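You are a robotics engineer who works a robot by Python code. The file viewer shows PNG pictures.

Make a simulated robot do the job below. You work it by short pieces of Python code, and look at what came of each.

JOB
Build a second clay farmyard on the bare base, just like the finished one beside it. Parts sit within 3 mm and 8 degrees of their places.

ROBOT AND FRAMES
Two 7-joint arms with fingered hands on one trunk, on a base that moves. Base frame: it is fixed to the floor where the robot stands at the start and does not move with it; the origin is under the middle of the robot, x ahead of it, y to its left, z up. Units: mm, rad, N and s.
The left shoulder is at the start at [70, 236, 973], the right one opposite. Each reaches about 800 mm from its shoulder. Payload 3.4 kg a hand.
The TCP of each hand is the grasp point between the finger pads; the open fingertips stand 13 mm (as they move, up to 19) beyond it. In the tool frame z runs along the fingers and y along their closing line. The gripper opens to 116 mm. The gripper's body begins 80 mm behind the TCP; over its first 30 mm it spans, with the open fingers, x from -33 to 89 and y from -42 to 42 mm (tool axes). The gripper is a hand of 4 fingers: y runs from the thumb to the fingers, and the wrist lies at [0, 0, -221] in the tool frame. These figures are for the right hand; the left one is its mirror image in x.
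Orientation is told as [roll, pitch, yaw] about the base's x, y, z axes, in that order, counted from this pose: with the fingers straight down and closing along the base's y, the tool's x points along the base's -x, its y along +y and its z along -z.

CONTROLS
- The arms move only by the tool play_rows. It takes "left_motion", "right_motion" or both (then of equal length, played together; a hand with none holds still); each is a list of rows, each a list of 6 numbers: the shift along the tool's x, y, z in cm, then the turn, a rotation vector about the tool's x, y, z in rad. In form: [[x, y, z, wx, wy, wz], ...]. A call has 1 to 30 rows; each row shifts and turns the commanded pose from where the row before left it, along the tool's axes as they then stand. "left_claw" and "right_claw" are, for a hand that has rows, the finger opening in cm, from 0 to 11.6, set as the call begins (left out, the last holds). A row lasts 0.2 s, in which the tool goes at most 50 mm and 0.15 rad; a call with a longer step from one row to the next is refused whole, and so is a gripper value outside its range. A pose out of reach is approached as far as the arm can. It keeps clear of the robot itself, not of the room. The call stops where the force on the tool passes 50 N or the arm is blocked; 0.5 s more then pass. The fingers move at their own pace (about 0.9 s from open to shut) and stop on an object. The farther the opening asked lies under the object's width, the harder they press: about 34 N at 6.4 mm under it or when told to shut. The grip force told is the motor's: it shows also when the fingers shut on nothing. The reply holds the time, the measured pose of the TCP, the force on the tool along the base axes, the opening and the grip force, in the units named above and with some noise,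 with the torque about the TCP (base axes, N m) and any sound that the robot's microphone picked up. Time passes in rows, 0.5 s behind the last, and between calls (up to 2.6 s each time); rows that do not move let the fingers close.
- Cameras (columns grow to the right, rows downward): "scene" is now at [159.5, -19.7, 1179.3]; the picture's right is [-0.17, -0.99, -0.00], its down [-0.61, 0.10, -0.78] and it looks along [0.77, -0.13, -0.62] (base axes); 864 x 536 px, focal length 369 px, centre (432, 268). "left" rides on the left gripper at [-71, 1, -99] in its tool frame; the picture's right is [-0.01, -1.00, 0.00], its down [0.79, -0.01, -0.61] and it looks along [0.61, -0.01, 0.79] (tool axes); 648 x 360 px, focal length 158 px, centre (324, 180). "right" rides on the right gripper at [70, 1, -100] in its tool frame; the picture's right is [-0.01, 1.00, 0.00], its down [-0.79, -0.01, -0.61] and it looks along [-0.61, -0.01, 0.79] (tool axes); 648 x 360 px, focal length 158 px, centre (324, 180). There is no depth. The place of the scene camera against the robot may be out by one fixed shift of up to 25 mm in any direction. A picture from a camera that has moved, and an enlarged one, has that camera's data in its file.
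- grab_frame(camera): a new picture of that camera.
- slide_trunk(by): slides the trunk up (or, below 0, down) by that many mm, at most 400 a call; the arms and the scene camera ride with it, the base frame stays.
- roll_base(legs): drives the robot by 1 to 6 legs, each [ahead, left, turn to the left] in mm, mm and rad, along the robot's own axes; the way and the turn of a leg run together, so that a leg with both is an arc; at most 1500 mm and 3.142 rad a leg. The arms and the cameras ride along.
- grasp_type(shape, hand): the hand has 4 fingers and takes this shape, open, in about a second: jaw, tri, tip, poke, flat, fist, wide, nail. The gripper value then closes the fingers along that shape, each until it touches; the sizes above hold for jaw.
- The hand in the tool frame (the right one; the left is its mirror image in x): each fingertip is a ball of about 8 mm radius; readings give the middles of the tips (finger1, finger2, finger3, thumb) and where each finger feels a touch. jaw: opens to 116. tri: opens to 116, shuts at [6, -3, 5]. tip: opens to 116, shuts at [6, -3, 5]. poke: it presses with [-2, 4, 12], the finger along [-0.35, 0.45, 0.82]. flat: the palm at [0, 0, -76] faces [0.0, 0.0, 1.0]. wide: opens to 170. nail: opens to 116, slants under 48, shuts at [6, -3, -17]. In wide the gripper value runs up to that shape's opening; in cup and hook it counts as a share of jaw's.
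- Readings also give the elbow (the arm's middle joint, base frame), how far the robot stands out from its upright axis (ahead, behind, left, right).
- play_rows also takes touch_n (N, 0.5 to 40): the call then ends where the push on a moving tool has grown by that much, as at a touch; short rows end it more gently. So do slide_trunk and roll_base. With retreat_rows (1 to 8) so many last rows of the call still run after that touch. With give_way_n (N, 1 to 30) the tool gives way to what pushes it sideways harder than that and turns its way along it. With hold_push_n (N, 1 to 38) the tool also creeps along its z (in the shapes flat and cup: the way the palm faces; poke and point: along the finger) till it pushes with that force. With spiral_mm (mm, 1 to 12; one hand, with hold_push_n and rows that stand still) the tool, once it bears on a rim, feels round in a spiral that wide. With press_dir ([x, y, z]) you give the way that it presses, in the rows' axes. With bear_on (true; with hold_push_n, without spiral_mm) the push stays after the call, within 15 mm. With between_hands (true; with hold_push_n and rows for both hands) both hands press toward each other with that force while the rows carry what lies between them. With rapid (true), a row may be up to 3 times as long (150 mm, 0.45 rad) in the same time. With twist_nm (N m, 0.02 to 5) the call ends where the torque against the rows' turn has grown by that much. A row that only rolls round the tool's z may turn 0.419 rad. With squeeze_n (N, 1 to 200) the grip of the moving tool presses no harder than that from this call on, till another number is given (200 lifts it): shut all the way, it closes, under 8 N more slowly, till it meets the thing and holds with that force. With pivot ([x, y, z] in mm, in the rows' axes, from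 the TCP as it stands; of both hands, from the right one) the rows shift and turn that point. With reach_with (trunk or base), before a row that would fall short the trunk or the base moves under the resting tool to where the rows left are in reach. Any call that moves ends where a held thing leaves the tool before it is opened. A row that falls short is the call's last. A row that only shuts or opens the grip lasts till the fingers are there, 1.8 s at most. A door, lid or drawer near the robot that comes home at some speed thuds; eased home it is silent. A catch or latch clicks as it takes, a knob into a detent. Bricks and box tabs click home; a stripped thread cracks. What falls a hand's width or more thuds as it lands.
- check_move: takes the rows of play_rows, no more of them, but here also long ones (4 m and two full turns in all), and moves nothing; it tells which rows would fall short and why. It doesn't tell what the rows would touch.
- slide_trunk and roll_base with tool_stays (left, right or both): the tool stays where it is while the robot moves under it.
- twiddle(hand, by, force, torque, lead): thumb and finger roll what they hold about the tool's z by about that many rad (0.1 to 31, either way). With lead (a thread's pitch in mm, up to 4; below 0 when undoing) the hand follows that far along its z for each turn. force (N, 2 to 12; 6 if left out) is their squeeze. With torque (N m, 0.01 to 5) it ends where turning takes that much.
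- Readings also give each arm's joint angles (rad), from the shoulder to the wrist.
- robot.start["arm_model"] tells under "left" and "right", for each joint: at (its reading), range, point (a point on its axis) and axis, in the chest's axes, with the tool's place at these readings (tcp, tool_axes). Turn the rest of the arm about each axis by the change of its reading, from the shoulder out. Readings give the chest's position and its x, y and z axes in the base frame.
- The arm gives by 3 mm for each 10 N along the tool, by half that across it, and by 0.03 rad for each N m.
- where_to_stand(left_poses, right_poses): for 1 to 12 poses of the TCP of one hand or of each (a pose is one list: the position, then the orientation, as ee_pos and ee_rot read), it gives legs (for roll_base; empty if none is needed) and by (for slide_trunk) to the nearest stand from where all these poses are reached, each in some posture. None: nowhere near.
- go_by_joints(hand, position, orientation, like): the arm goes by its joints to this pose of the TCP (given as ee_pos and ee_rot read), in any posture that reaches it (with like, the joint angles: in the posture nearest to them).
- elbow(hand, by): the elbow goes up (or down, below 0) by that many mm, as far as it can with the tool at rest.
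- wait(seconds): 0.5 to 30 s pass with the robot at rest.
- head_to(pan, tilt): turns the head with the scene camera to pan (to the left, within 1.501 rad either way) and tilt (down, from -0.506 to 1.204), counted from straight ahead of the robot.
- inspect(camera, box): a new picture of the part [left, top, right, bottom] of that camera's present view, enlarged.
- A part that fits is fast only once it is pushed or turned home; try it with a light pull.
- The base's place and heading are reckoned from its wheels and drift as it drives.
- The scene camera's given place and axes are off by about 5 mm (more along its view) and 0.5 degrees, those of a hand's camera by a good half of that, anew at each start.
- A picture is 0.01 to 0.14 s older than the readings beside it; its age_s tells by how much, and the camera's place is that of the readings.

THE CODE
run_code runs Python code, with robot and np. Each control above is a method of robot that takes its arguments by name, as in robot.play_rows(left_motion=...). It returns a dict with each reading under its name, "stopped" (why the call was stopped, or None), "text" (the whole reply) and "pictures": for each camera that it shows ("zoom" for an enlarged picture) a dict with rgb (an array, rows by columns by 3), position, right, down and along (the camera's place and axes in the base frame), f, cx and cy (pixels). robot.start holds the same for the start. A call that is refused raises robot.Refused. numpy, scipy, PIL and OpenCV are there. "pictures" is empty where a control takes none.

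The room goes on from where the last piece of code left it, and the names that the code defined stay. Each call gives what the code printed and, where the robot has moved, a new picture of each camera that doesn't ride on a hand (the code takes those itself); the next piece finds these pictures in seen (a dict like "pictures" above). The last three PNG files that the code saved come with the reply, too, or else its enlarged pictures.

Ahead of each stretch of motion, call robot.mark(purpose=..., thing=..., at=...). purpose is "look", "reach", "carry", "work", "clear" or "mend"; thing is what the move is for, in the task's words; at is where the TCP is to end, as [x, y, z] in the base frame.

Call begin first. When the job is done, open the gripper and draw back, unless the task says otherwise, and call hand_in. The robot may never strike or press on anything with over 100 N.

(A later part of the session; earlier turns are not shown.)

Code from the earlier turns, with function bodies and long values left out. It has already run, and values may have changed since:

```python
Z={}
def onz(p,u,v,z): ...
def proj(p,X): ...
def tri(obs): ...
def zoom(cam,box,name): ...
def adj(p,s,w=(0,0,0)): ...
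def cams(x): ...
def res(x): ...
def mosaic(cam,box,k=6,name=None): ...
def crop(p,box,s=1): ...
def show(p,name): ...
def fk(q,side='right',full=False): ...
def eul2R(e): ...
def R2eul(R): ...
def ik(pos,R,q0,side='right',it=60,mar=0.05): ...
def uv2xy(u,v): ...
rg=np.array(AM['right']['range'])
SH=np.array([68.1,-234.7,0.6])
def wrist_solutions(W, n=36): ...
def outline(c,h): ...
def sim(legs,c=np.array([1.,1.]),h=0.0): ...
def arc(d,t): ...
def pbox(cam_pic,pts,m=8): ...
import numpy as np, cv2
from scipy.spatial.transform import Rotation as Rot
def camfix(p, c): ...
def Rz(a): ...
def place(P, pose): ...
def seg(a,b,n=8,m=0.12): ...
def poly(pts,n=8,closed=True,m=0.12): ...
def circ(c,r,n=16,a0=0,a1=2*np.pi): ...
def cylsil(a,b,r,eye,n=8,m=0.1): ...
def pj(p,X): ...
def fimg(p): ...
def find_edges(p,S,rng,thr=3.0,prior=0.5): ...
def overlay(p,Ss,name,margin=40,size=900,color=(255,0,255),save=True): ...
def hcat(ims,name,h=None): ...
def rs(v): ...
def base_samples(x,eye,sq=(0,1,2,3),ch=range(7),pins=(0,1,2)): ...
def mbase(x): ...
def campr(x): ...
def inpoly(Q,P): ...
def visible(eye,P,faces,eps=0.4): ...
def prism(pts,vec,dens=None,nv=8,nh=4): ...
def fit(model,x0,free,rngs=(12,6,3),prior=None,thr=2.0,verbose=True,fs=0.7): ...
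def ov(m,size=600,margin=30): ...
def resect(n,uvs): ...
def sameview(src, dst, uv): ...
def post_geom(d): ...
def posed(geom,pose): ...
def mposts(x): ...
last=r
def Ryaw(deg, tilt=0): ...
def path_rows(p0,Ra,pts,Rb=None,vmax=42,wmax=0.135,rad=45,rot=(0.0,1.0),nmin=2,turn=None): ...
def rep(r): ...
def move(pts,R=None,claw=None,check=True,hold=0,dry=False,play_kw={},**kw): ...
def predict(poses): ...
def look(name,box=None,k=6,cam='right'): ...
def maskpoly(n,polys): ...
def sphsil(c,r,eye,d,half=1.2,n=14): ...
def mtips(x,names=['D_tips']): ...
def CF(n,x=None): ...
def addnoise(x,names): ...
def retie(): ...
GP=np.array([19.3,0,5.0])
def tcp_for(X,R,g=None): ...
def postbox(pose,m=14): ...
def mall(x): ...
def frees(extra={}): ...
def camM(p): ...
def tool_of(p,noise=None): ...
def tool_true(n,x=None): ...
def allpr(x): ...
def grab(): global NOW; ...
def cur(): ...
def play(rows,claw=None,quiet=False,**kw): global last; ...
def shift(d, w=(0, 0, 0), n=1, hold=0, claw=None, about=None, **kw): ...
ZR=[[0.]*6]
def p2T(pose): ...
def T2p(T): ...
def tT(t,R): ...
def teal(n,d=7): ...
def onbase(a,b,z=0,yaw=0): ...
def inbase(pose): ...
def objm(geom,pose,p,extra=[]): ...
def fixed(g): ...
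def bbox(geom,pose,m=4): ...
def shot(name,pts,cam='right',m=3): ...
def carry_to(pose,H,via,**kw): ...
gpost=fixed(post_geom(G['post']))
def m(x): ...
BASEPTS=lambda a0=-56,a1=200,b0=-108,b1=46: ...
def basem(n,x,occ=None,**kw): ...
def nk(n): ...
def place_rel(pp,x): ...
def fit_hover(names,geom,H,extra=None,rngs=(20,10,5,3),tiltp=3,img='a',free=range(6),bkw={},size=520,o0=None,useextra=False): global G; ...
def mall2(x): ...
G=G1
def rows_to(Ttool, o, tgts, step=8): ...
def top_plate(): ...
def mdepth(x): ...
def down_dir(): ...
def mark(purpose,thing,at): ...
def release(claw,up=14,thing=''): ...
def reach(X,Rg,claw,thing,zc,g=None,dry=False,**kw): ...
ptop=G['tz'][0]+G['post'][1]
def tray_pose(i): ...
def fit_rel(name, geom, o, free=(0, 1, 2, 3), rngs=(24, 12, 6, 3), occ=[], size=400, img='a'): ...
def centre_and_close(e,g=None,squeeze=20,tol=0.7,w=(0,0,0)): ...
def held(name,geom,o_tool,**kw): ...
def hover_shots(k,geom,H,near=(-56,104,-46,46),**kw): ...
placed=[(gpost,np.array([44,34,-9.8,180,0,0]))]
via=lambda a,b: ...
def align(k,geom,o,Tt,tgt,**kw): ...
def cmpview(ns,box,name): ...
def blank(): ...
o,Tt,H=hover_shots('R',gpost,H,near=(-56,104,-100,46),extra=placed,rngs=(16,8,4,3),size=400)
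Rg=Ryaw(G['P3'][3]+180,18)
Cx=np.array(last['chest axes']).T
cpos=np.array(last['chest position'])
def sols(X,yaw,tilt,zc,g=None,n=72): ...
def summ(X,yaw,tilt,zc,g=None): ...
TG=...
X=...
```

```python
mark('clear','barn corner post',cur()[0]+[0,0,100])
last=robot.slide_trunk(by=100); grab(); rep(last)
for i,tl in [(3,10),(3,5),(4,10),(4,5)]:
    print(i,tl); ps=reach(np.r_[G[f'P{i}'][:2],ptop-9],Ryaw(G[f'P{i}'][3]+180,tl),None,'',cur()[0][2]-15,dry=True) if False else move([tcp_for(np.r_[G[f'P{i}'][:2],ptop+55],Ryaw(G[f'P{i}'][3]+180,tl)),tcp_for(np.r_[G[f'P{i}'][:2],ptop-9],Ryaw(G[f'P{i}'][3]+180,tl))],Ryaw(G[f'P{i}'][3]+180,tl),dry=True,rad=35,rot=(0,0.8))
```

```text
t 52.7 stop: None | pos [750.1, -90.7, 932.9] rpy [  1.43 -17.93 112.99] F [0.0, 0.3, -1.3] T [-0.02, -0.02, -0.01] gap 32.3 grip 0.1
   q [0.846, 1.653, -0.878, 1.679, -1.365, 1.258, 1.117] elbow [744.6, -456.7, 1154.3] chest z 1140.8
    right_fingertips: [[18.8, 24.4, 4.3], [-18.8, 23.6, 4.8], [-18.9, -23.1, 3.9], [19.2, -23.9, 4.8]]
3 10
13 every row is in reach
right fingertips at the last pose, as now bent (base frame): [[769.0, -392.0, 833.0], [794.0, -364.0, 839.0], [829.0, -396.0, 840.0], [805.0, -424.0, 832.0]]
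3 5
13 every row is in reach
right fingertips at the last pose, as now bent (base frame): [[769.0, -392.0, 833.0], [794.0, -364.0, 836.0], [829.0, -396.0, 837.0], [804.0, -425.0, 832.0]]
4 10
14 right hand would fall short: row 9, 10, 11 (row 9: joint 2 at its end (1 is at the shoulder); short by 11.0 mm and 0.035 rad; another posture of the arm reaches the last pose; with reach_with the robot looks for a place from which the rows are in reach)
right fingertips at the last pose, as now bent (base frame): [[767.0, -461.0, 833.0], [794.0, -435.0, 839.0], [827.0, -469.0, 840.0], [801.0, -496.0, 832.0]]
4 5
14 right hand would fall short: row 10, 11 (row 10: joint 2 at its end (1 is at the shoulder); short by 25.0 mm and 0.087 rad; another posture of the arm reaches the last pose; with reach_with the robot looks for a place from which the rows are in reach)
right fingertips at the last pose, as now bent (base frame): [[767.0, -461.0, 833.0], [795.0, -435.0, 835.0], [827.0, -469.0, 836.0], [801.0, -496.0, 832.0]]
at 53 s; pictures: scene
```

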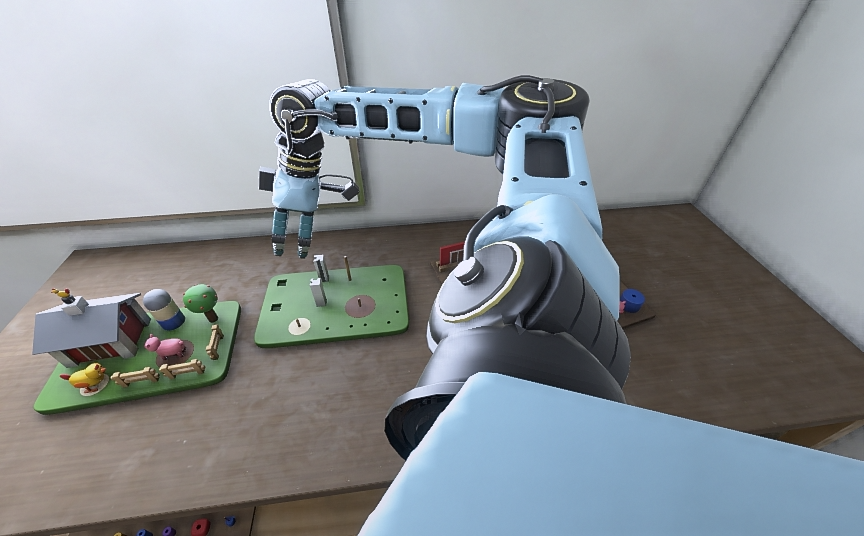

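```python
X=np.r_[G['P3'][:2],ptop-9]; Rg=Ryaw(G['P3'][3]+180,10); tg=tcp_for(X,Rg); mark('reach','barn corner post',tg)
r=move([tg+[0,0,62],tg],Rg,rad=35,rot=(0,0.8),hold=1)
e,H0,oL=at_part('S_h',gpost,tray_pose(3),[0,0,G['post'][1]-9])
```

```text
t 56.0 stop: None | pos [798.1, -395.2, 841.4] rpy [  0.4  -10.14  47.56] F [0.3, -0.1, -0.1] T [0.02, -0.02, 0.01] gap 32.3 grip 0.0
   q [0.998, 2.487, -1.73, 2.204, -1.553, 0.728, 1.944] elbow [649.1, -634.2, 1247.9] chest z 1142.6
    right_fingertips: [[18.8, 24.4, 4.3], [-18.8, 23.6, 4.8], [-18.9, -23.1, 3.9], [19.2, -23.9, 4.8]]
    right joints allow a turn about the tool's z of: [1.047, -4.887]
   cam-tcp [ 798.52 -395.12  840.16] [  0.33 -10.12  47.7 ]
Traceback (most recent call last):
  File "code59", line 4, in <module>
    e,H0,oL=at_part('S_h',gpost,tray_pose(3),[0,0,G['post'][1]-9])
            ^^^^^^^
NameError: name 'at_part' is not defined
at 56 s; pictures: scene
```

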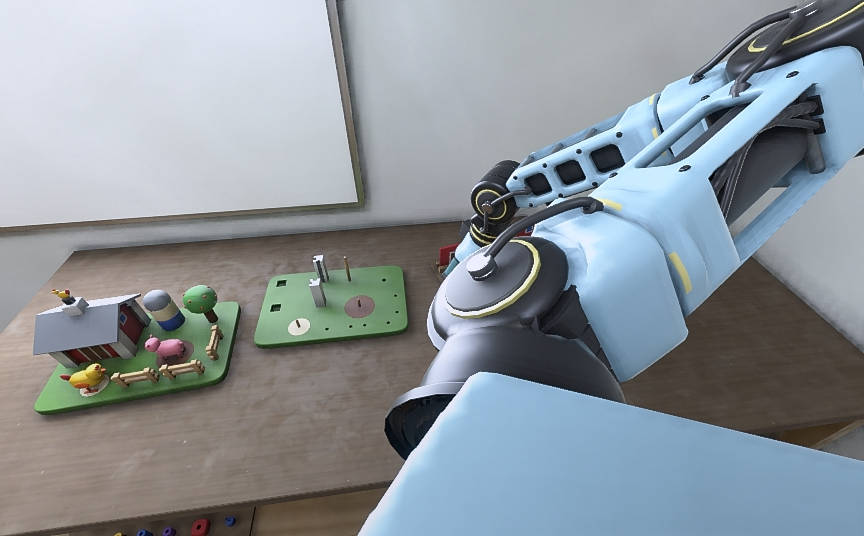

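```python
def at_part(name,geom,pose,gloc,**kw):
    shot(name,bbox(geom,pose)); o=fit_rel(name,geom,pose,**kw); t,R=tool_true(name); e=R.T@(place(gloc,o)-t); print('grasp point in tool',e)
    return e,np.linalg.inv(tT(t,R))@p2T(o),o
e,H0,oL=at_part('S_h',gpost,tray_pose(3),[0,0,G['post'][1]-9])
mosaic('right',[0,0,330,215],name='S_tray'); show(crop(Z['S_tray'],[0,0,3000,3000],0.55),'b')
```

```text
fit: ['77/94 0.37']
moved by [-2.31  0.04  0.42  0.25  0.    0.  ] sd [0.07 0.08 0.15 0.24]
grasp point in tool [18.3   1.55  6.17]
at 56 s; pictures: a.png, b.png
```

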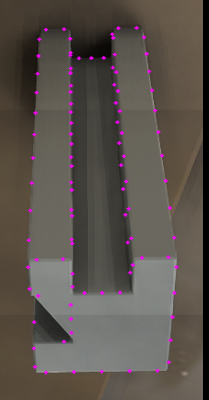

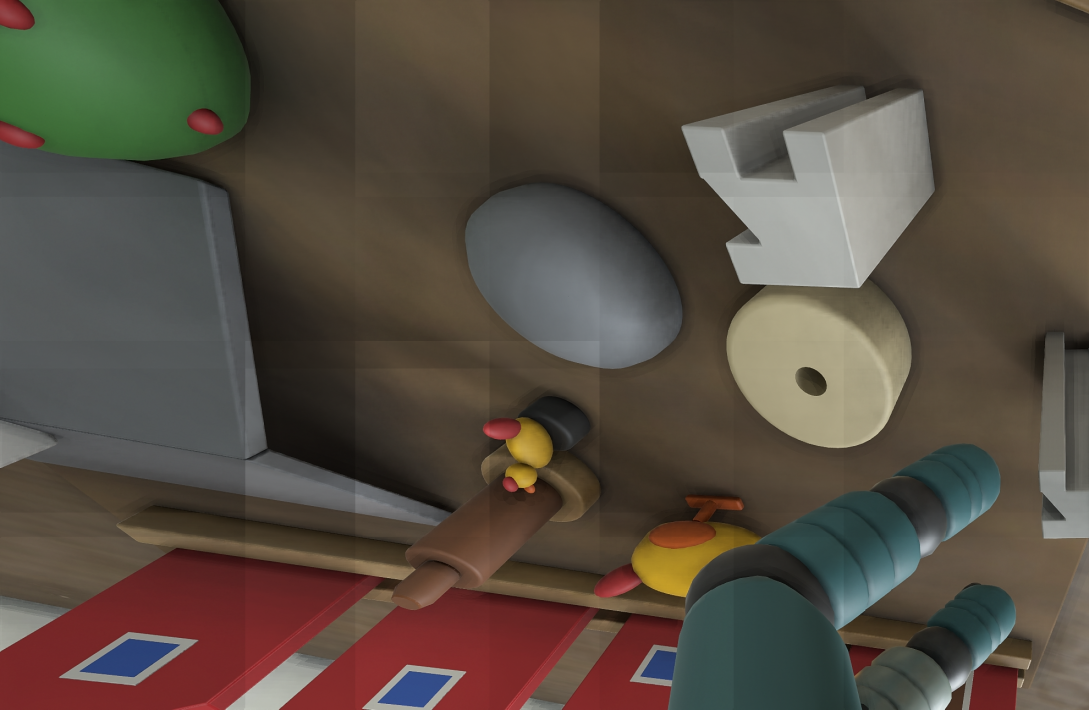

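```python
G['n_right_S']=-np.r_[camM(Z['S_h']).T@(oL[:3]-tray_pose(3)[:3]),0,0,0]
o4=fit_rel('S_tray',gpost,tray_pose(4)+[2,1,0,0,0,0],free=(0,1,3),img=None,rngs=(30,16,8,3)); G['P4']=o4[:4].copy(); print(o4)
def centre_and_close(e,g=None,squeeze=12,tol=0.7,w=(0,0,0)):
    t,R=cur(); d=np.array(e)-(GP if g is None else np.array(g))
    if np.linalg.norm(d)>tol or np.linalg.norm(w)>0.7: shift(R@d,w=w,about=t+R@(GP if g is None else np.array(g)),quiet=True)
    return play(ZR*2,claw=0,squeeze_n=squeeze)
H=H0.copy(); H[:3,3]-=e-GP
centre_and_close(e)
tgt=onbase(-44,-34,6,0); mark('carry','barn corner post',(p2T(onbase(-44,-34,-10,0))@np.linalg.inv(H))[:3,3])
r=carry_to(tgt,H,via,rad=40,rot=(0.15,0.85),vmax=38,hold=1)
o,Tt,H=hover_shots('T',gpost,H,near=(-56,60,-100,46),extra=placed,size=450)
```

```text
fit: ['57/82 0.30']
moved by [-2.17  2.11  0.    0.59  0.    0.  ] sd [0.02 0.01 0.09]
[ 785.57 -473.47  769.92 -135.06    0.      0.  ]
t 58.1 stop: None | pos [798.6, -395.1, 840.2] rpy [  0.34 -10.03  47.73] F [0.2, -0.9, -0.8] T [0.0, 0.01, -0.01] gap 10.0 grip 4.3
   q [0.998, 2.48, -1.728, 2.201, -1.555, 0.728, 1.95] elbow [648.6, -632.3, 1245.2] chest z 1142.6
    right_mean force: [-0.04, -0.12, 0.01]
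    right_fingertips: [[18.2, 18.2, 4.1], [-19.0, 6.8, 4.5], [-19.3, -7.9, 4.2], [18.1, -13.6, 4.6]]
    right joints allow a turn about the tool's z of: [1.047, -4.887]
   cam-tcp [ 800.45 -393.59  838.29] [  0.26 -10.14  47.69]
CHECK right hand would fall short: row 3 (row 3: joint 2 at its end (1 is at the shoulder); short by 24.0 mm and 0.0 rad; another posture of the arm reaches the last pose; with reach_with the robot looks for a place from which the rows are in reach)
right fingertips at the last pose, as now bent (base frame): [[709.0, -29.0, 841.0], [710.0, 11.0, 848.0], [723.0, 15.0, 849.0], [741.0, -18.0, 842.0]]
Traceback (most recent call last):
  File "code61", line 11, in <module>
    r=carry_to(tgt,H,via,rad=40,rot=(0.15,0.85),vmax=38,hold=1)
RuntimeError: would fall short
at 58 s; pictures: scene
```

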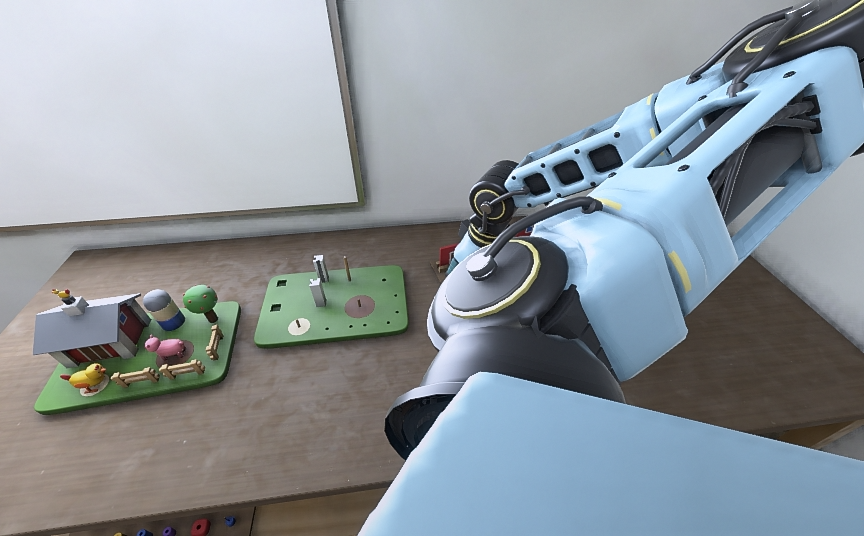

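```python
via2=lambda a,b:[a+[0,0,32],[a[0]+(b[0]-a[0])*0.4,a[1]+(b[1]-a[1])*0.4,a[2]+88],[b[0],b[1],a[2]+88]]
r=carry_to(tgt,H,via2,rad=[20,60,40],rot=(0.1,0.85),vmax=38,hold=1)
o,Tt,H=hover_shots('T',gpost,H,near=(-56,60,-100,46),extra=placed,size=450)
```

```text
t 62.0 stop: None | pos [721.8, -7.2, 847.5] rpy [  0.11  -9.85 108.75] F [0.3, -0.2, -0.1] T [0.0, -0.01, 0.0] gap 9.4 grip 12.4
   q [0.925, 1.147, -0.913, 1.335, -1.777, 1.398, 1.279] elbow [716.6, -351.3, 1075.5] chest z 1142.7
    right_fingertips: [[19.3, 15.0, 4.9], [-19.3, 3.9, 4.2], [-19.5, -6.0, 4.6], [19.0, -12.2, 3.1]]
    right_touch: [[19.1, 10.0, 4.7], -, -, [18.1, -7.8, 2.7]]
    right joints allow a turn about the tool's z of: [1.745, -4.189]
   cam-tcp [724.05  -5.38 846.21] [  0.17  -9.89 108.69]
fit: ['38/40 0.33', '169/170 0.07']
fit: ['70/77 0.26', '62/69 0.22']
noise [array([ 0.37,  0.6 , -0.14,  0.02,  0.17,  0.21]), array([ 0.05,  0.09,  0.01,  0.08, -0.25,  0.04])] sd [0.05 0.05 0.09 0.21 0.05 0.06]
expected [-44.47 -33.23   3.4   -0.21   0.13  -0.23]
part on base [-42.5  -32.73   4.22  -1.23   1.2   -1.25]
at 62 s; pictures: scene, a.png
```

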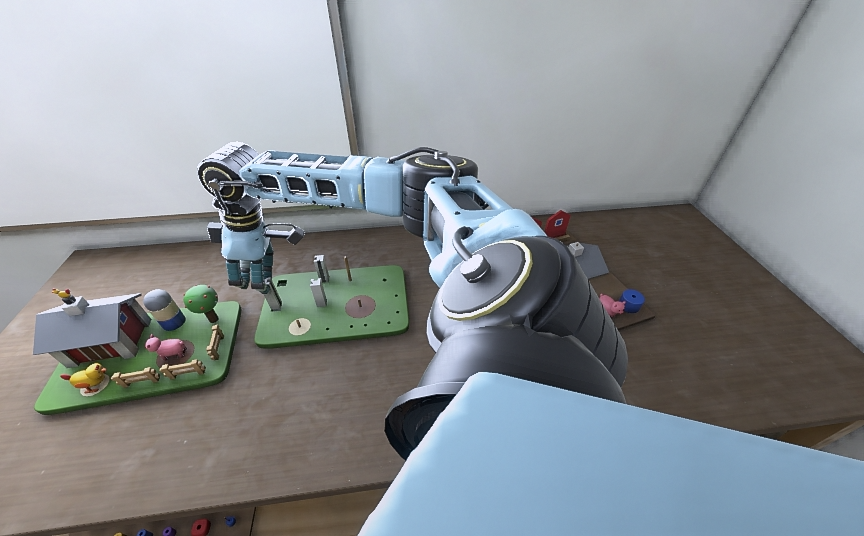

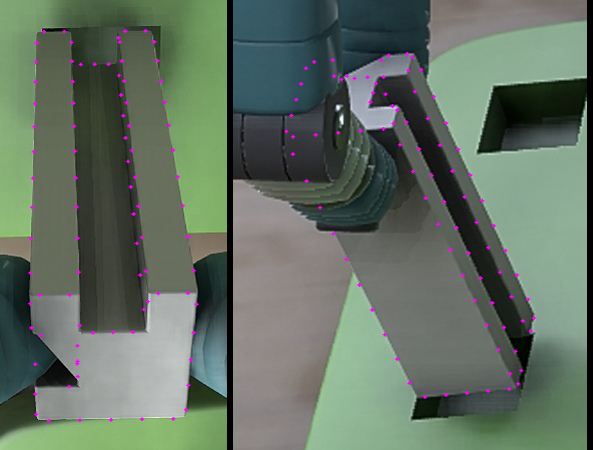

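```python
kw=dict(near=(-56,60,-100,46),extra=placed,size=400)
o,Tt,H=align('U',gpost,o,Tt,onbase(-44,-34,2.5,0),img=None,**kw); blank()
e=inbase(o)
if np.abs(e[:2]-[-44,-34]).max()<1.5 and np.abs(e[3:]).max()<1.2:
    r=play(rows_to(Tt,o,[onbase(-44,-34,min(1.5,e[2]),0),onbase(-44,-34,-15,0)],step=2.4),touch_n=3.5)
    o,Tt,H=hover_shots('V',gpost,H,rngs=(12,6,3),**kw)
```

```text
fit: ['39/39 0.40', '170/170 0.07']
fit: ['68/75 0.27', '63/66 0.23']
noise [array([ 0.06,  1.19,  1.01, -0.04,  0.02,  0.49]), array([ 0.03,  0.13,  0.04,  0.11, -0.22, -0.06])] sd [0.06 0.05 0.09 0.21 0.06 0.07]
expected [-44.62 -33.74   3.28   0.06   0.13  -0.01]
part on base [-44.64 -33.85   3.22   0.15  -0.    -0.04]
t 64.9 stop: stopped in row 8 (right hand): the force on the tool changed by as much as was asked; the commanded pose now lies on the row's line, as far along as the tool got | pos [721.1, -7.6, 833.3] rpy [  1.26 -11.06 109.72] F [0.6, -0.3, 1.7] T [-0.04, 0.01, -0.04] gap 9.6 grip 11.7
   q [0.892, 1.145, -0.909, 1.314, -1.749, 1.353, 1.23] elbow [714.9, -349.8, 1074.0] chest z 1142.6
    right_fingertips: [[19.5, 15.1, 2.7], [-19.3, 3.9, 4.2], [-19.5, -6.0, 4.6], [19.5, -13.0, 2.7]]
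    right_touch: [[19.0, 8.9, 3.0], -, -, [19.9, -8.8, 3.2]]
    right joints allow a turn about the tool's z of: [1.745, -4.189]
    stopped in row 8 (right hand): the force on the tool changed by as much as was asked; the commanded pose now lies on the row's line, as far along as the tool got
   cam-tcp [724.3   -5.62 831.85] [  1.3  -10.97 109.72]
fit: ['35/36 0.38', '165/167 0.08']
fit: ['71/79 0.38', '48/56 0.28']
noise [array([ 1.28,  1.31, -0.13, -0.02,  0.4 , -0.15]), array([ 0.1 ,  0.11,  0.11,  0.06, -0.22, -0.01])] sd [0.06 0.07 0.09 0.22 0.06 0.08]
expected [-43.97 -34.49 -10.     0.11  -0.03  -0.2 ]
part on base [-44.04 -34.42  -9.47   0.24  -0.23  -0.03]
at 65 s; pictures: scene, z.png, a.png
```

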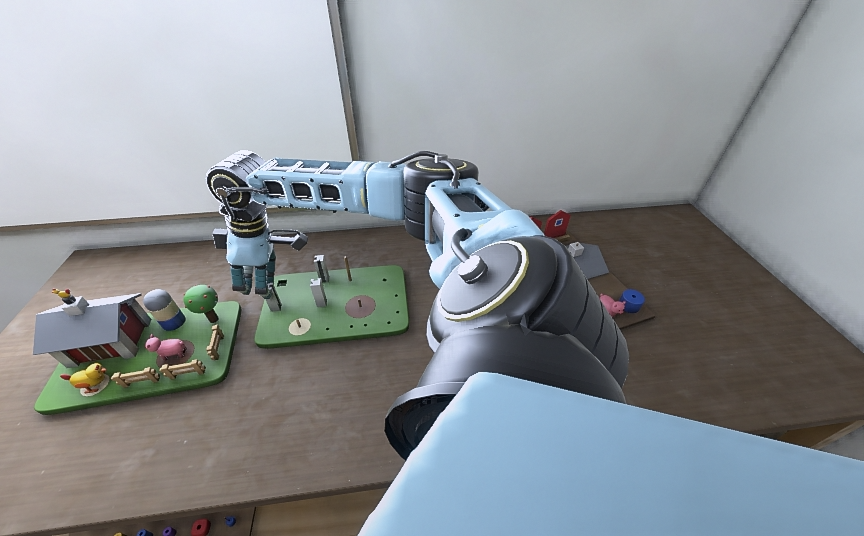

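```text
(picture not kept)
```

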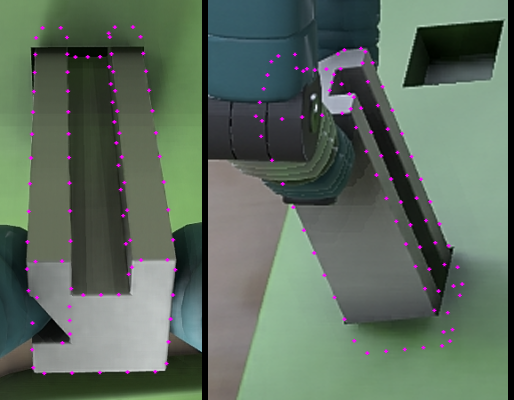

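```python
release(32,thing='barn corner post'); placed.append((gpost,np.array([-44,-34,-9.8,0,0,0])))
def chk(pts,R,**kw):
    p0,Ra=cur(); rows,poses=path_rows(p0,Ra,pts,R,**kw); c=robot.check_move(right_motion=rows[:30]); return len(rows),c['text'].split('\n')[0][:200]
X=np.r_[G['P4'][:2],ptop-9]; t,R=cur()
for y,tl in [(270,15),(270,10),(180,10),(180,0)]:
    Rg=Ryaw(G['P4'][3]+y,tl); tg=tcp_for(X,Rg)
    print(y,tl,chk([t+[0,0,48],tg+[0,0,40],tg],Rg,rad=28,rot=(0.12,0.8)))
    print(y,tl,chk([t+[0,0,48],[850,-330,885],tg+[0,0,40],tg],Rg,rad=[28,100,28],rot=(0.12,0.8)))
```

```text
270 15 (15, 'every row is in reach')
270 15 (16, 'every row is in reach')
270 10 (15, 'every row is in reach')
270 10 (16, 'every row is in reach')
180 10 (16, 'every row is in reach')
180 10 (16, 'every row is in reach')
180 0 (16, 'every row is in reach')
180 0 (16, 'every row is in reach')
at 66 s; pictures: scene
```

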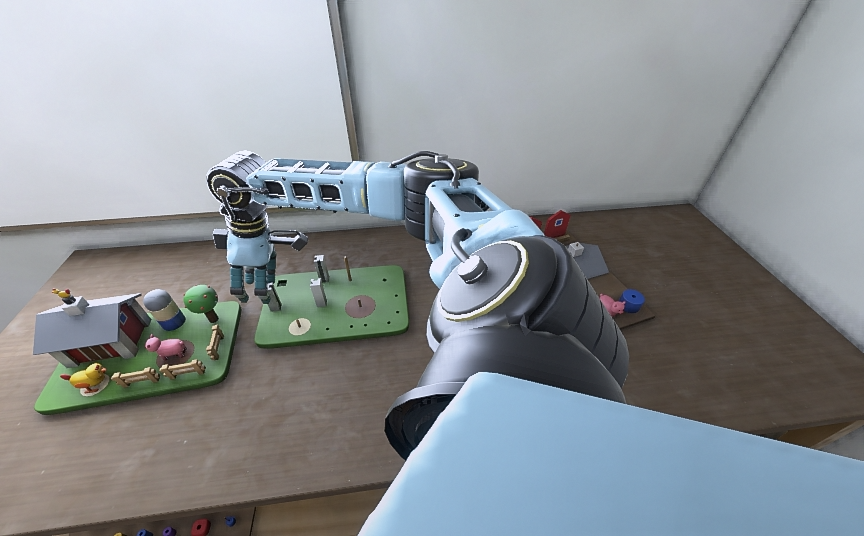

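```python
Rg=Ryaw(G['P4'][3]+270,15); tg=tcp_for(X,Rg); mark('reach','barn corner post',tg)
r=move([t+[0,0,52],tg+[0,0,48],tg],Rg,rad=26,rot=(0.12,0.8),hold=1)
e,H0,oL=at_part('W_h',gpost,tray_pose(4),[0,0,G['post'][1]-9])
mosaic('right',[330,0,648,200],name='W_tray'); show(crop(NOW,[0,0,648,360],1.5),'b')
```

```text
t 70.8 stop: None | pos [771.1, -462.0, 839.8] rpy [  0.17 -15.24 134.99] F [0.1, 0.0, 0.0] T [-0.01, -0.01, 0.01] gap 32.2 grip 0.1
   q [0.112, 2.412, -1.7, 2.026, 0.225, 0.607, -1.143] elbow [674.1, -486.6, 1326.8] chest z 1144.7
    right_fingertips: [[18.8, 24.1, 3.8], [-19.1, 24.3, 4.8], [-19.1, -24.7, 5.3], [18.7, -23.6, 3.6]]
    right joints allow a turn about the tool's z of: [4.887, -2.618]
   cam-tcp [ 770.97 -460.39  840.45] [  0.29 -15.26 134.92]
fit: ['64/94 0.42']
moved by [ 0.63  0.13  0.52 -0.37  0.    0.  ] sd [0.08 0.07 0.14 0.21]
grasp point in tool [21.71 -1.66  3.89]
at 71 s; pictures: scene, a.png, b.png
```

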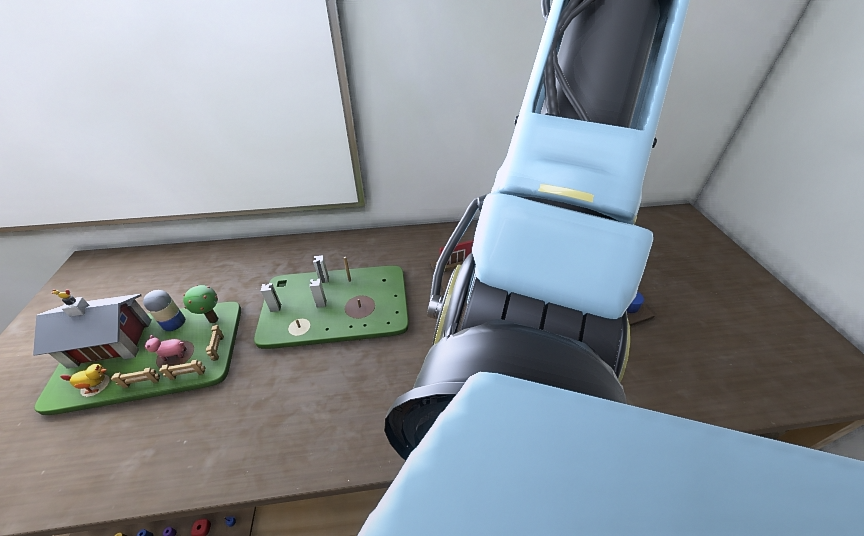

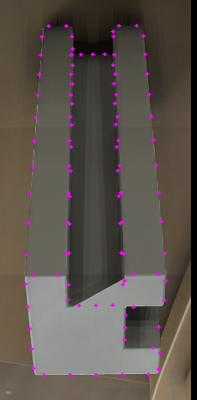

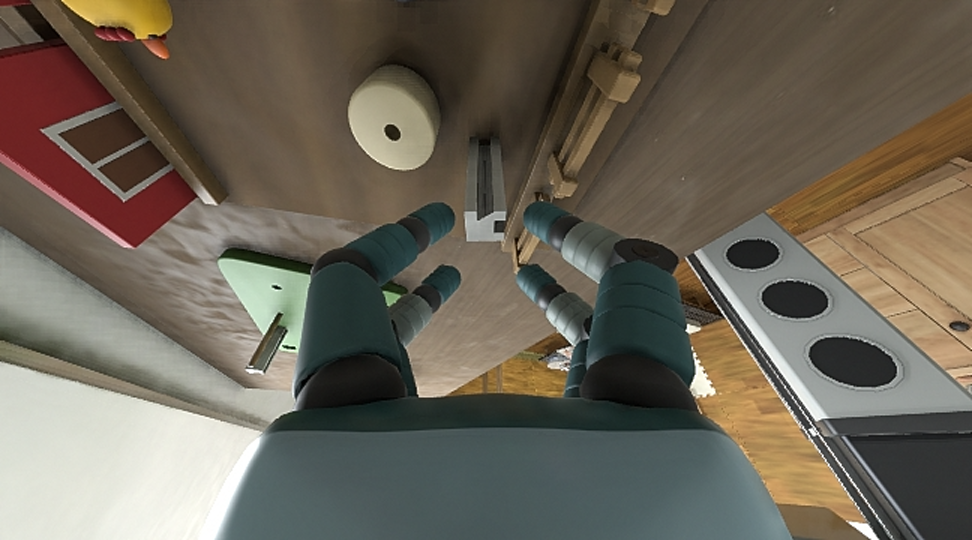

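```python
H=H0.copy(); H[:3,3]-=e-GP
centre_and_close(e)
tgt=onbase(-44,34,7,-90); mark('carry','barn corner post',(p2T(onbase(-44,34,-10,-90))@np.linalg.inv(H))[:3,3])
r=carry_to(tgt,H,via2,rad=[20,60,40],rot=(0.1,0.85),vmax=38,hold=1)
kw=dict(near=(-56,60,-46,46),extra=placed,size=400)
o,Tt,H=hover_shots('X',gpost,H,useextra=False,**kw)
```

```text
t 73.2 stop: None | pos [773.1, -463.3, 840.7] rpy [  0.17 -15.24 134.99] F [0.6, 0.6, 1.1] T [0.02, -0.01, 0.01] gap 9.0 grip 7.8
   q [0.112, 2.407, -1.702, 2.012, 0.223, 0.616, -1.143] elbow [674.5, -489.3, 1324.5] chest z 1144.7
    right_mean force: [0.1, 0.07, -0.01]
    right_fingertips: [[19.3, 15.9, 4.1], [-19.0, 5.7, 3.8], [-18.4, -6.0, 3.6], [19.1, -13.0, 4.7]]
    right_touch: [[20.8, 10.2, 4.5], -, -, [19.1, -7.9, 4.2]]
    right joints allow a turn about the tool's z of: [4.887, -2.618]
   cam-tcp [ 775.17 -460.76  841.32] [  0.18 -15.18 135.03]
t 77.6 stop: None | pos [789.9, 13.4, 852.2] rpy [  0.34 -15.36 109.32] F [-0.6, 0.1, -0.1] T [0.01, -0.03, -0.02] gap 7.7 grip 5.1
   q [-1.082, 2.358, 0.079, 1.002, -0.23, 0.833, 0.597] elbow [674.0, -278.0, 1212.1] chest z 1144.8
    right_fingertips: [[18.9, 13.9, 3.9], [-19.4, 4.9, 4.8], [-18.5, -6.0, 4.4], [19.1, -13.0, 4.7]]
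    right_touch: [[18.5, 9.4, 3.6], -, -, [19.6, -8.7, 3.2]]
    right joints allow a turn about the tool's z of: [2.618, -3.665]
   cam-tcp [790.63  13.72 850.11] [  0.25 -15.18 109.37]
fit: ['23/23 0.10', '161/164 0.07']
fit: ['62/77 0.33', '75/94 0.29']
noise [array([-0.17,  1.23, -0.12, -0.06, -0.06,  0.08]), array([ 0.16,  0.11, -0.01,  0.16, -0.32, -0.02])] sd [0.06 0.06 0.08 0.23 0.07 0.06]
expected [-41.91  36.59   6.19 -90.24   0.08   0.04]
part on base [-40.02  35.12   6.21 -86.17   1.7   -1.07]
at 78 s; pictures: scene, a.png
```

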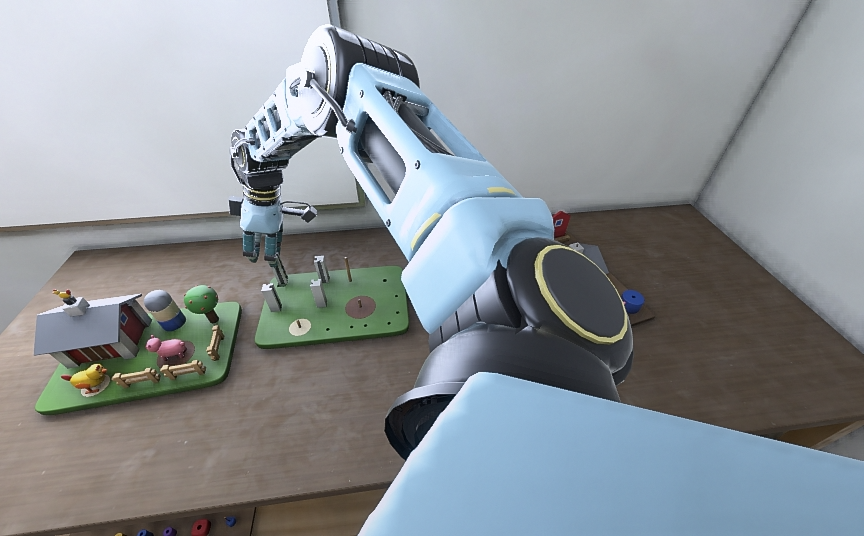

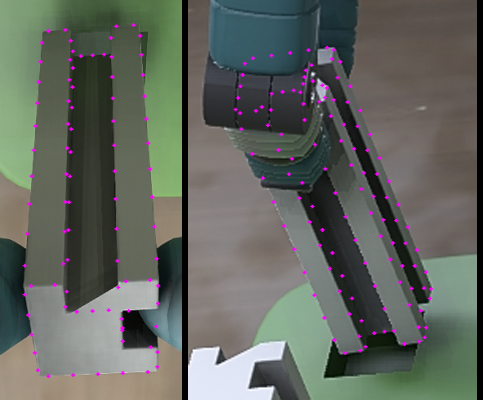

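```python
def yawd(a): return (a+180)%360-180
def seat(k,geom,o,Tt,a,b,yaw,zh,zend,tol=1.3,touch=3.5,tries=2,step=2.4,atol=1.2,**kw):
    for i in range(tries):
        o,Tt,H=align(k+str(i),geom,o,Tt,onbase(a,b,zh,yaw),img=None,**kw); e=inbase(o); print('grip',last['right_grip_force'])
        if np.abs(e[:2]-[a,b]).max()<tol and max(abs(yawd(e[3]-yaw)),*np.abs(e[4:]))<atol:
            r=play(rows_to(Tt,o,[onbase(a,b,min(zh-1,e[2]),yaw),onbase(a,b,zend,yaw)],step=step),touch_n=touch)
            return hover_shots(k+'z',geom,H,rngs=(12,6,3),**kw)
        zh=min(zh,e[2])
    print('NOT LOWERED'); blank(); return o,Tt,H
o,Tt,H=seat('Y',gpost,o,Tt,-44,34,-90,3,-15,**kw)
```

```text
fit: ['18/21 0.15', '161/164 0.08']
fit: ['63/71 0.37', '72/79 0.25']
noise [array([-0.78,  1.49,  0.  , -0.08,  0.52, -0.74]), array([ 0.1 ,  0.13, -0.04,  0.09, -0.28, -0.07])] sd [0.06 0.06 0.08 0.22 0.08 0.06]
expected [-44.85  34.25   4.06 -89.67  -0.18  -0.24]
part on base [-44.84  34.26   3.88 -89.73   0.02  -0.25]
grip 5.7
t 80.8 stop: stopped in row 9 (right hand): the force on the tool changed by as much as was asked; the commanded pose now lies on the row's line, as far along as the tool got | pos [787.6, 14.0, 835.6] rpy [ -0.92 -17.02 105.65] F [0.7, -0.3, 1.2] T [-0.03, 0.03, 0.01] gap 8.2 grip 8.3
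   q [-1.077, 2.353, 0.058, 1.077, -0.223, 0.709, 0.66] elbow [674.0, -280.3, 1212.2] chest z 1144.7
    right_fingertips: [[18.9, 13.9, 3.9], [-19.4, 4.9, 4.8], [-18.5, -6.0, 4.4], [17.8, -13.9, 4.3]]
    right_touch: [[18.9, 8.7, 4.1], -, -, [19.6, -8.7, 4.1]]
    right joints allow a turn about the tool's z of: [2.618, -3.84]
    stopped in row 9 (right hand): the force on the tool changed by as much as was asked; the commanded pose now lies on the row's line, as far along as the tool got
   cam-tcp [789.27  15.09 835.3 ] [ -0.93 -17.02 105.52]
fit: ['23/26 0.13', '158/163 0.06']
fit: ['60/65 0.32', '60/70 0.33']
noise [array([ 0.5 ,  0.39,  0.49, -0.05, -0.13,  0.07]), array([ 0.11,  0.1 ,  0.06,  0.08, -0.27,  0.  ])] sd [0.07 0.07 0.09 0.24 0.09 0.07]
expected [-44.1   33.84 -10.41 -90.42   0.13   0.17]
part on base [-44.1   33.82  -9.5  -90.54  -0.05   0.16]
at 81 s; pictures: scene, a.png
```

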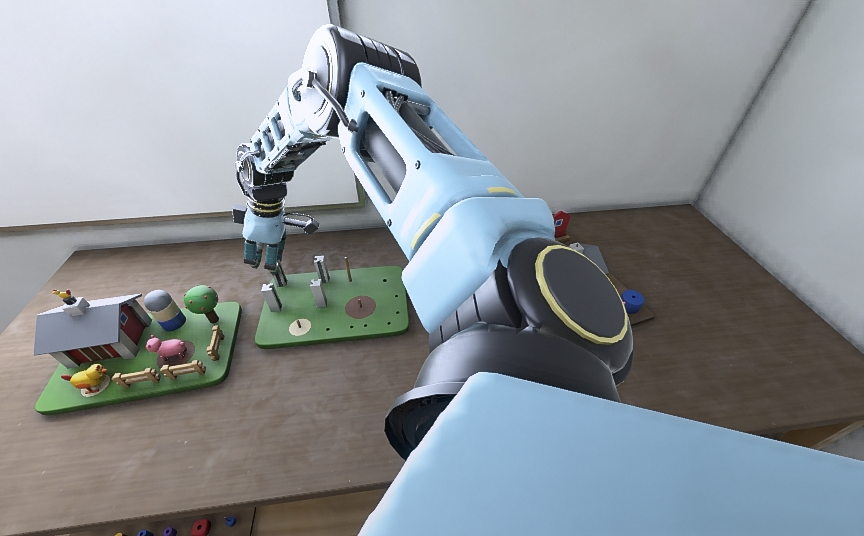

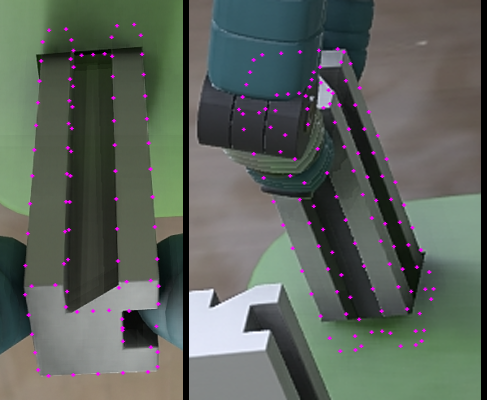

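```python
release(32,thing='barn corner post'); placed.append((gpost,np.array([-44,34,-9.8,-90,0,0])))
mosaic('right',[310,170,450,270],name='Y_model'); show(Z['Y_model'],'b'); show(crop(NOW,[0,0,648,360],1.5),'a')
```

```text
at 82 s; pictures: scene, b.png, a.png
```

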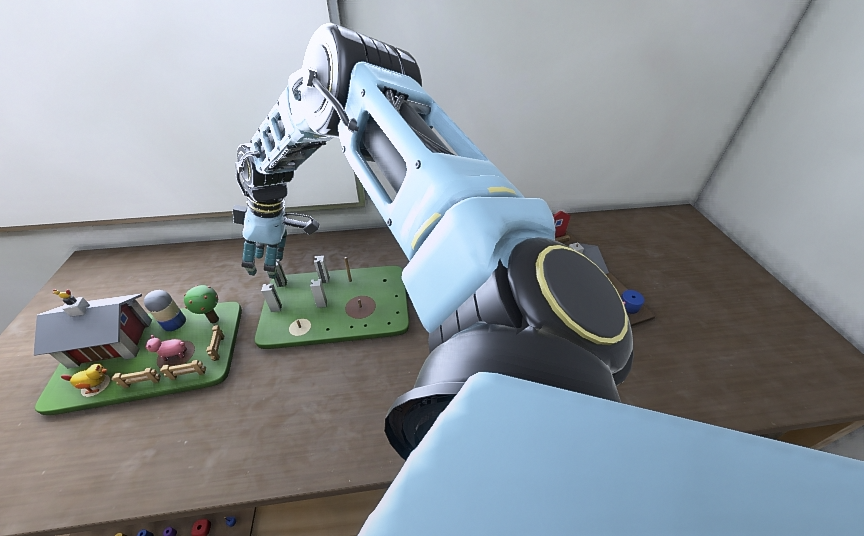

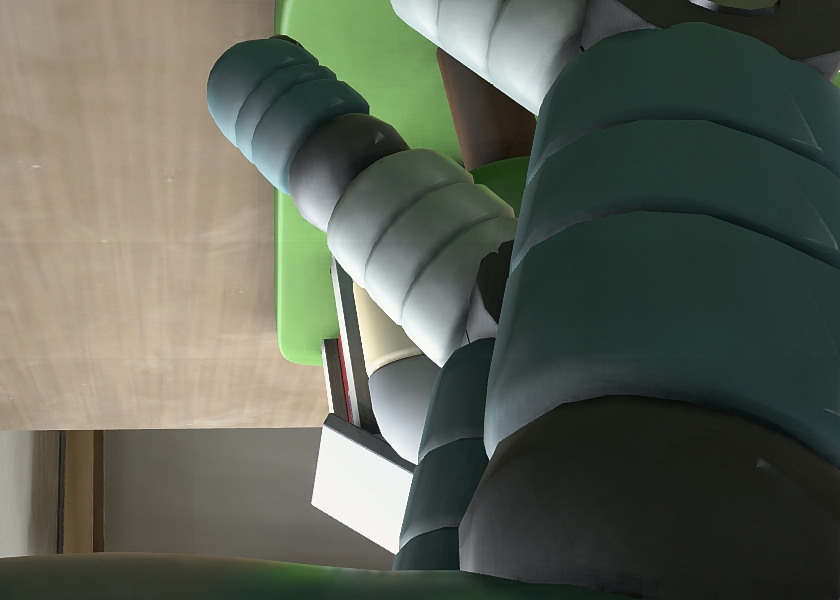

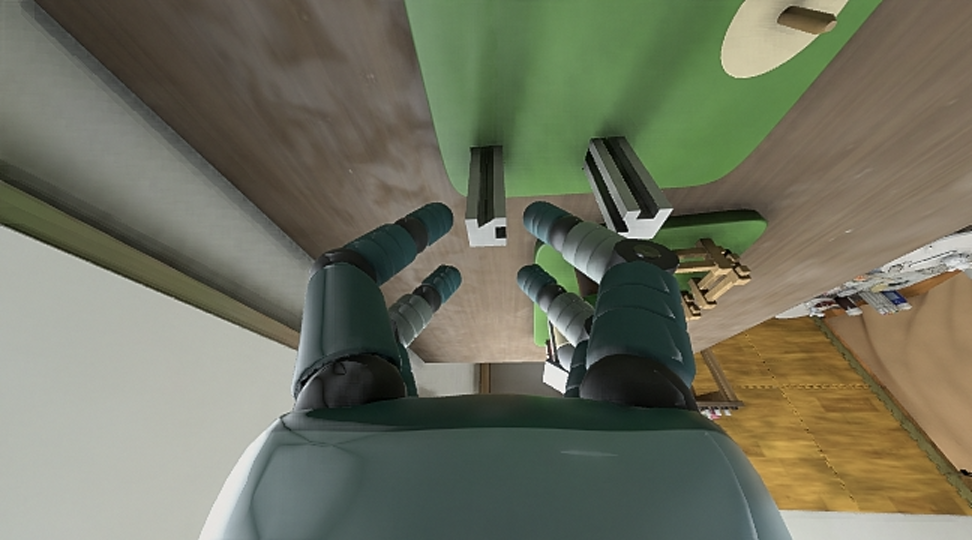

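```python
def wall_geom(d):
    L,t,h=d[:3]
    if len(d)>3: P=[(-L/2,0),(L/2,0),(L/2,h),(0,d[3]),(-L/2,h)]; nh=[8,8,5,5,8]
    else: P=[(-L/2,0),(L/2,0),(L/2,h),(-L/2,h)]; nh=[8,8,10,8]
    return prism([(x,-t/2,z) for x,z in P],(0,t,0),nv=1,nh=nh)
retie.bp=np.array([773.13,-54.96,775.87,-70.73]); retie.sc=1; retie()
for n in ['D_tray','S_tray','D_sc','E_post','W_tray']: teal(n)
G['wl']=np.array([77,5.,58.]); G['gb']=np.array([57,5.,68,88.])
A,Dt=CF('A_tray'),CF('D_tray')
c1=(tri([(A,138,286),(Dt,1837,1089)])[0]+tri([(A,264,235),(Dt,1499,1091)])[0])/2; c3=tri([(A,471,88),(Dt,815,1181)])[0]; c4=tri([(A,569,49),(Dt,452,1183)])[0]; print(c1,c3,c4)
nb=np.array([.85,.526,0])*2.5; dr=np.array([.526,-.85,0])
for i,c in [(1,c1+nb),(2,c1+nb+dr*87),(3,c3+nb),(4,c4+nb)]: G[f'W{i}']=np.array([c[0],c[1],770,-58.2])
rack=lambda x:[place(f,[x['W1'][0],x['W1'][1],x['tz'][0],x['W1'][3]]) for f in prism([(-45,-13,0),(290,-13,0),(290,13,0),(-45,13,0)],(0,0,10.5))[1]]
WV=[('A_tray',[1,2,3,4]),('C_lbase',[1,2,3,4]),('D_tray',[1,3,4]),('D_sc',[1,2,3,4]),('C_tray',[1]),('E_post',[1])]
def mwalls(x):
    gs={1:wall_geom(x['wl']),3:wall_geom(x['gb'])}; gs[2]=gs[1]; gs[4]=gs[3]; out=[]
    ps={i:posed(gs[i],np.r_[x[f'W{i}'][:2],x['tz'],x[f'W{i}'][3],x['wt'][i-1],0]) for i in range(1,5)}
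    occ=lambda:sum([p[1]() for p in ps.values()],[])+rack(x)+sum([posed(post_geom(G['post']),tray_pose(i))[1]() for i in(1,2)],[])
    return [(CF(n,x),np.concatenate([ps[i][0] for i in ids]),occ) for n,ids in WV]
G['wt']=np.zeros(4)
fr=dict(W1=[0,1],W2=[0,1],W3=[0,1],W4=[0,1],wl=[0,2],gb=[0,2,3])
G1=fit(mwalls,G,fr,rngs=(14,8,4))
fr=dict(W1=[0,1,3],W2=[0,1,3],W3=[0,1,3],W4=[0,1,3],wl=None,gb=None,wt=None,As=None)
As0=G['As'].copy(); G1=fit(mwalls,G1,fr,rngs=(4,3),prior=lambda x:np.r_[(x['As']-As0)/.5,x['wt']/1])
for k in fr: print(k,G1[k])
M=mwalls(G1); hcat([ov(M[0],700),ov(M[3],700)],'a'); hcat([ov(M[2],1300)],'b')
```

```text
fit: ['212/212 0.06']
fit: ['210/212 0.07']
fit: ['212/212 0.10']
fit: ['190/193 0.08']
[ 928.03 -351.58  828.58] [1018.92 -497.03  856.88] [1054.73 -558.09  858.7 ]
fit: ['121/155 0.27', '129/144 0.36', '72/98 0.47', '122/154 0.27', '31/41 0.36', '21/33 0.82']
fit: ['148/155 0.14', '135/144 0.15', '77/98 0.32', '138/153 0.22', '35/41 0.27', '22/34 0.64']
W1 [ 930.56 -350.4   770.    -57.9 ]
W2 [ 978.49 -426.7   770.    -58.01]
W3 [1023.3  -498.06  770.    -57.68]
W4 [1063.72 -562.55  770.    -57.73]
wl [78.29  5.31 58.39]
gb [58.24  5.63 67.9  85.96]
wt [-0.19  0.02  0.07  0.13]
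As [ -3.93  16.66  -0.52   1.27 -13.07  -9.18]
at 82 s; pictures: a.png, b.png
```

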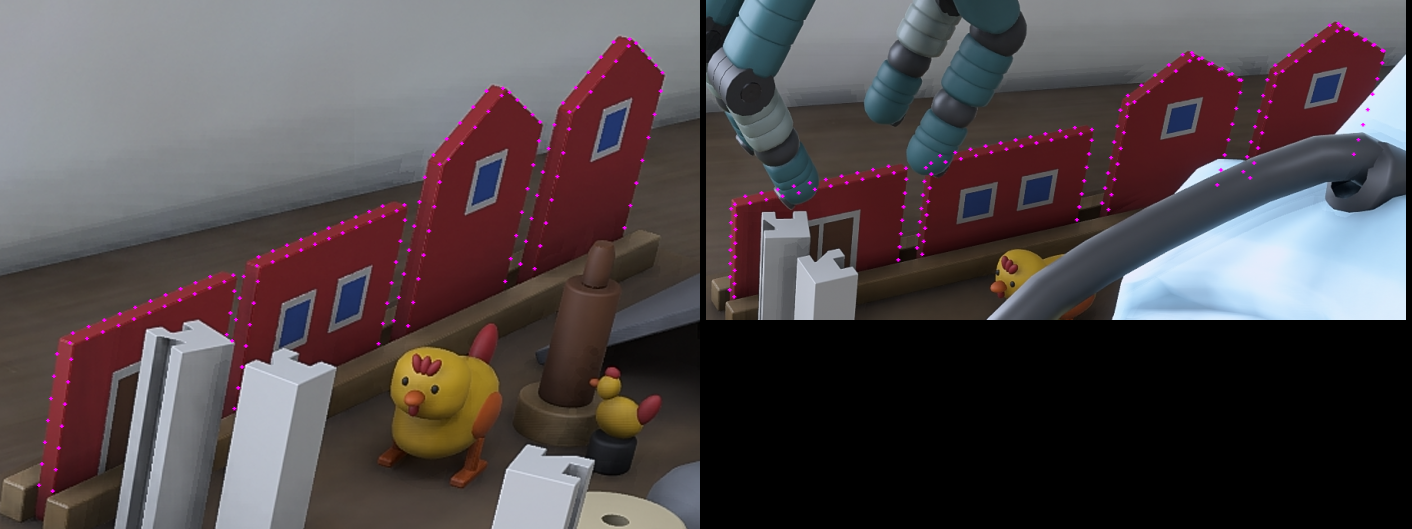

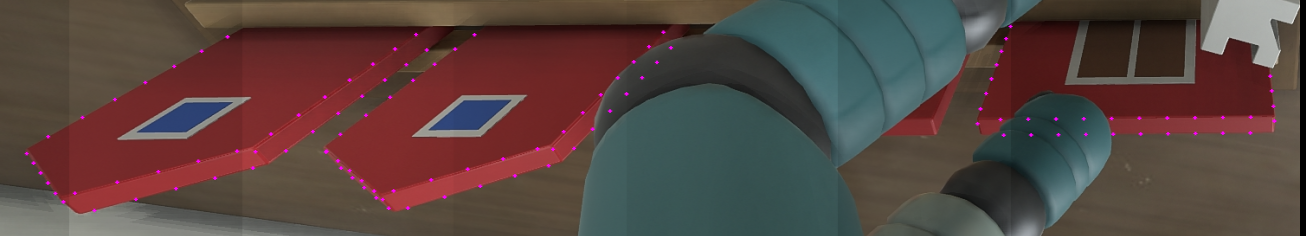

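```python
for k in ['W1','W2','W3','W4','wl','gb']: G[k]=G1[k]
G['wl'][1]=5.6
gwall=fixed(wall_geom(G['wl'])); ggab=fixed(wall_geom(G['gb']))
def wpose(i): return np.r_[G[f'W{i}'][:2],G['tz'],G[f'W{i}'][3],0,0]
G4=np.array([0,0,5.]); X=place([0,0,G['wl'][2]-11],wpose(1)); Rg=Ryaw(G['W1'][3]+180,0); tg=tcp_for(X,Rg,G4); t,R=cur()
mark('reach','barn front wall with the door',tg)
r=move([t+[0,0,52],tg+[0,0,60],tg],Rg,claw=24,rad=28,rot=(0.12,0.8),hold=1)
show(crop(NOW,[0,0,648,360],1.5),'a')
p=camfix(NOW,G['right']); print(pj(p,np.array([[600,230,800],[620,170,860]])))
shot('a1_h',bbox(gwall,wpose(1))); show(Z['a1_h'],'b')
```

```text
t 85.3 stop: None | pos [928.3, -348.6, 820.4] rpy [ -0.11  -0.17 122.33] F [-0.2, 0.7, -0.2] T [0.01, 0.01, -0.01] gap 24.3 grip 0.0
   q [-0.035, 2.059, -1.152, 1.41, -0.496, 0.74, -0.045] elbow [727.8, -453.2, 1248.5] chest z 1144.6
    right_fingertips: [[18.7, 19.9, 5.0], [-19.7, 20.1, 4.2], [-18.9, -20.3, 5.3], [17.6, -19.9, 4.8]]
    right joints allow a turn about the tool's z of: [3.84, -3.142]
   cam-tcp [ 927.34 -348.04  818.89] [ -0.06  -0.23 122.37]
[[316.72 328.7 ]
 [320.46 352.12]]
at 85 s; pictures: scene, a.png, b.png
```

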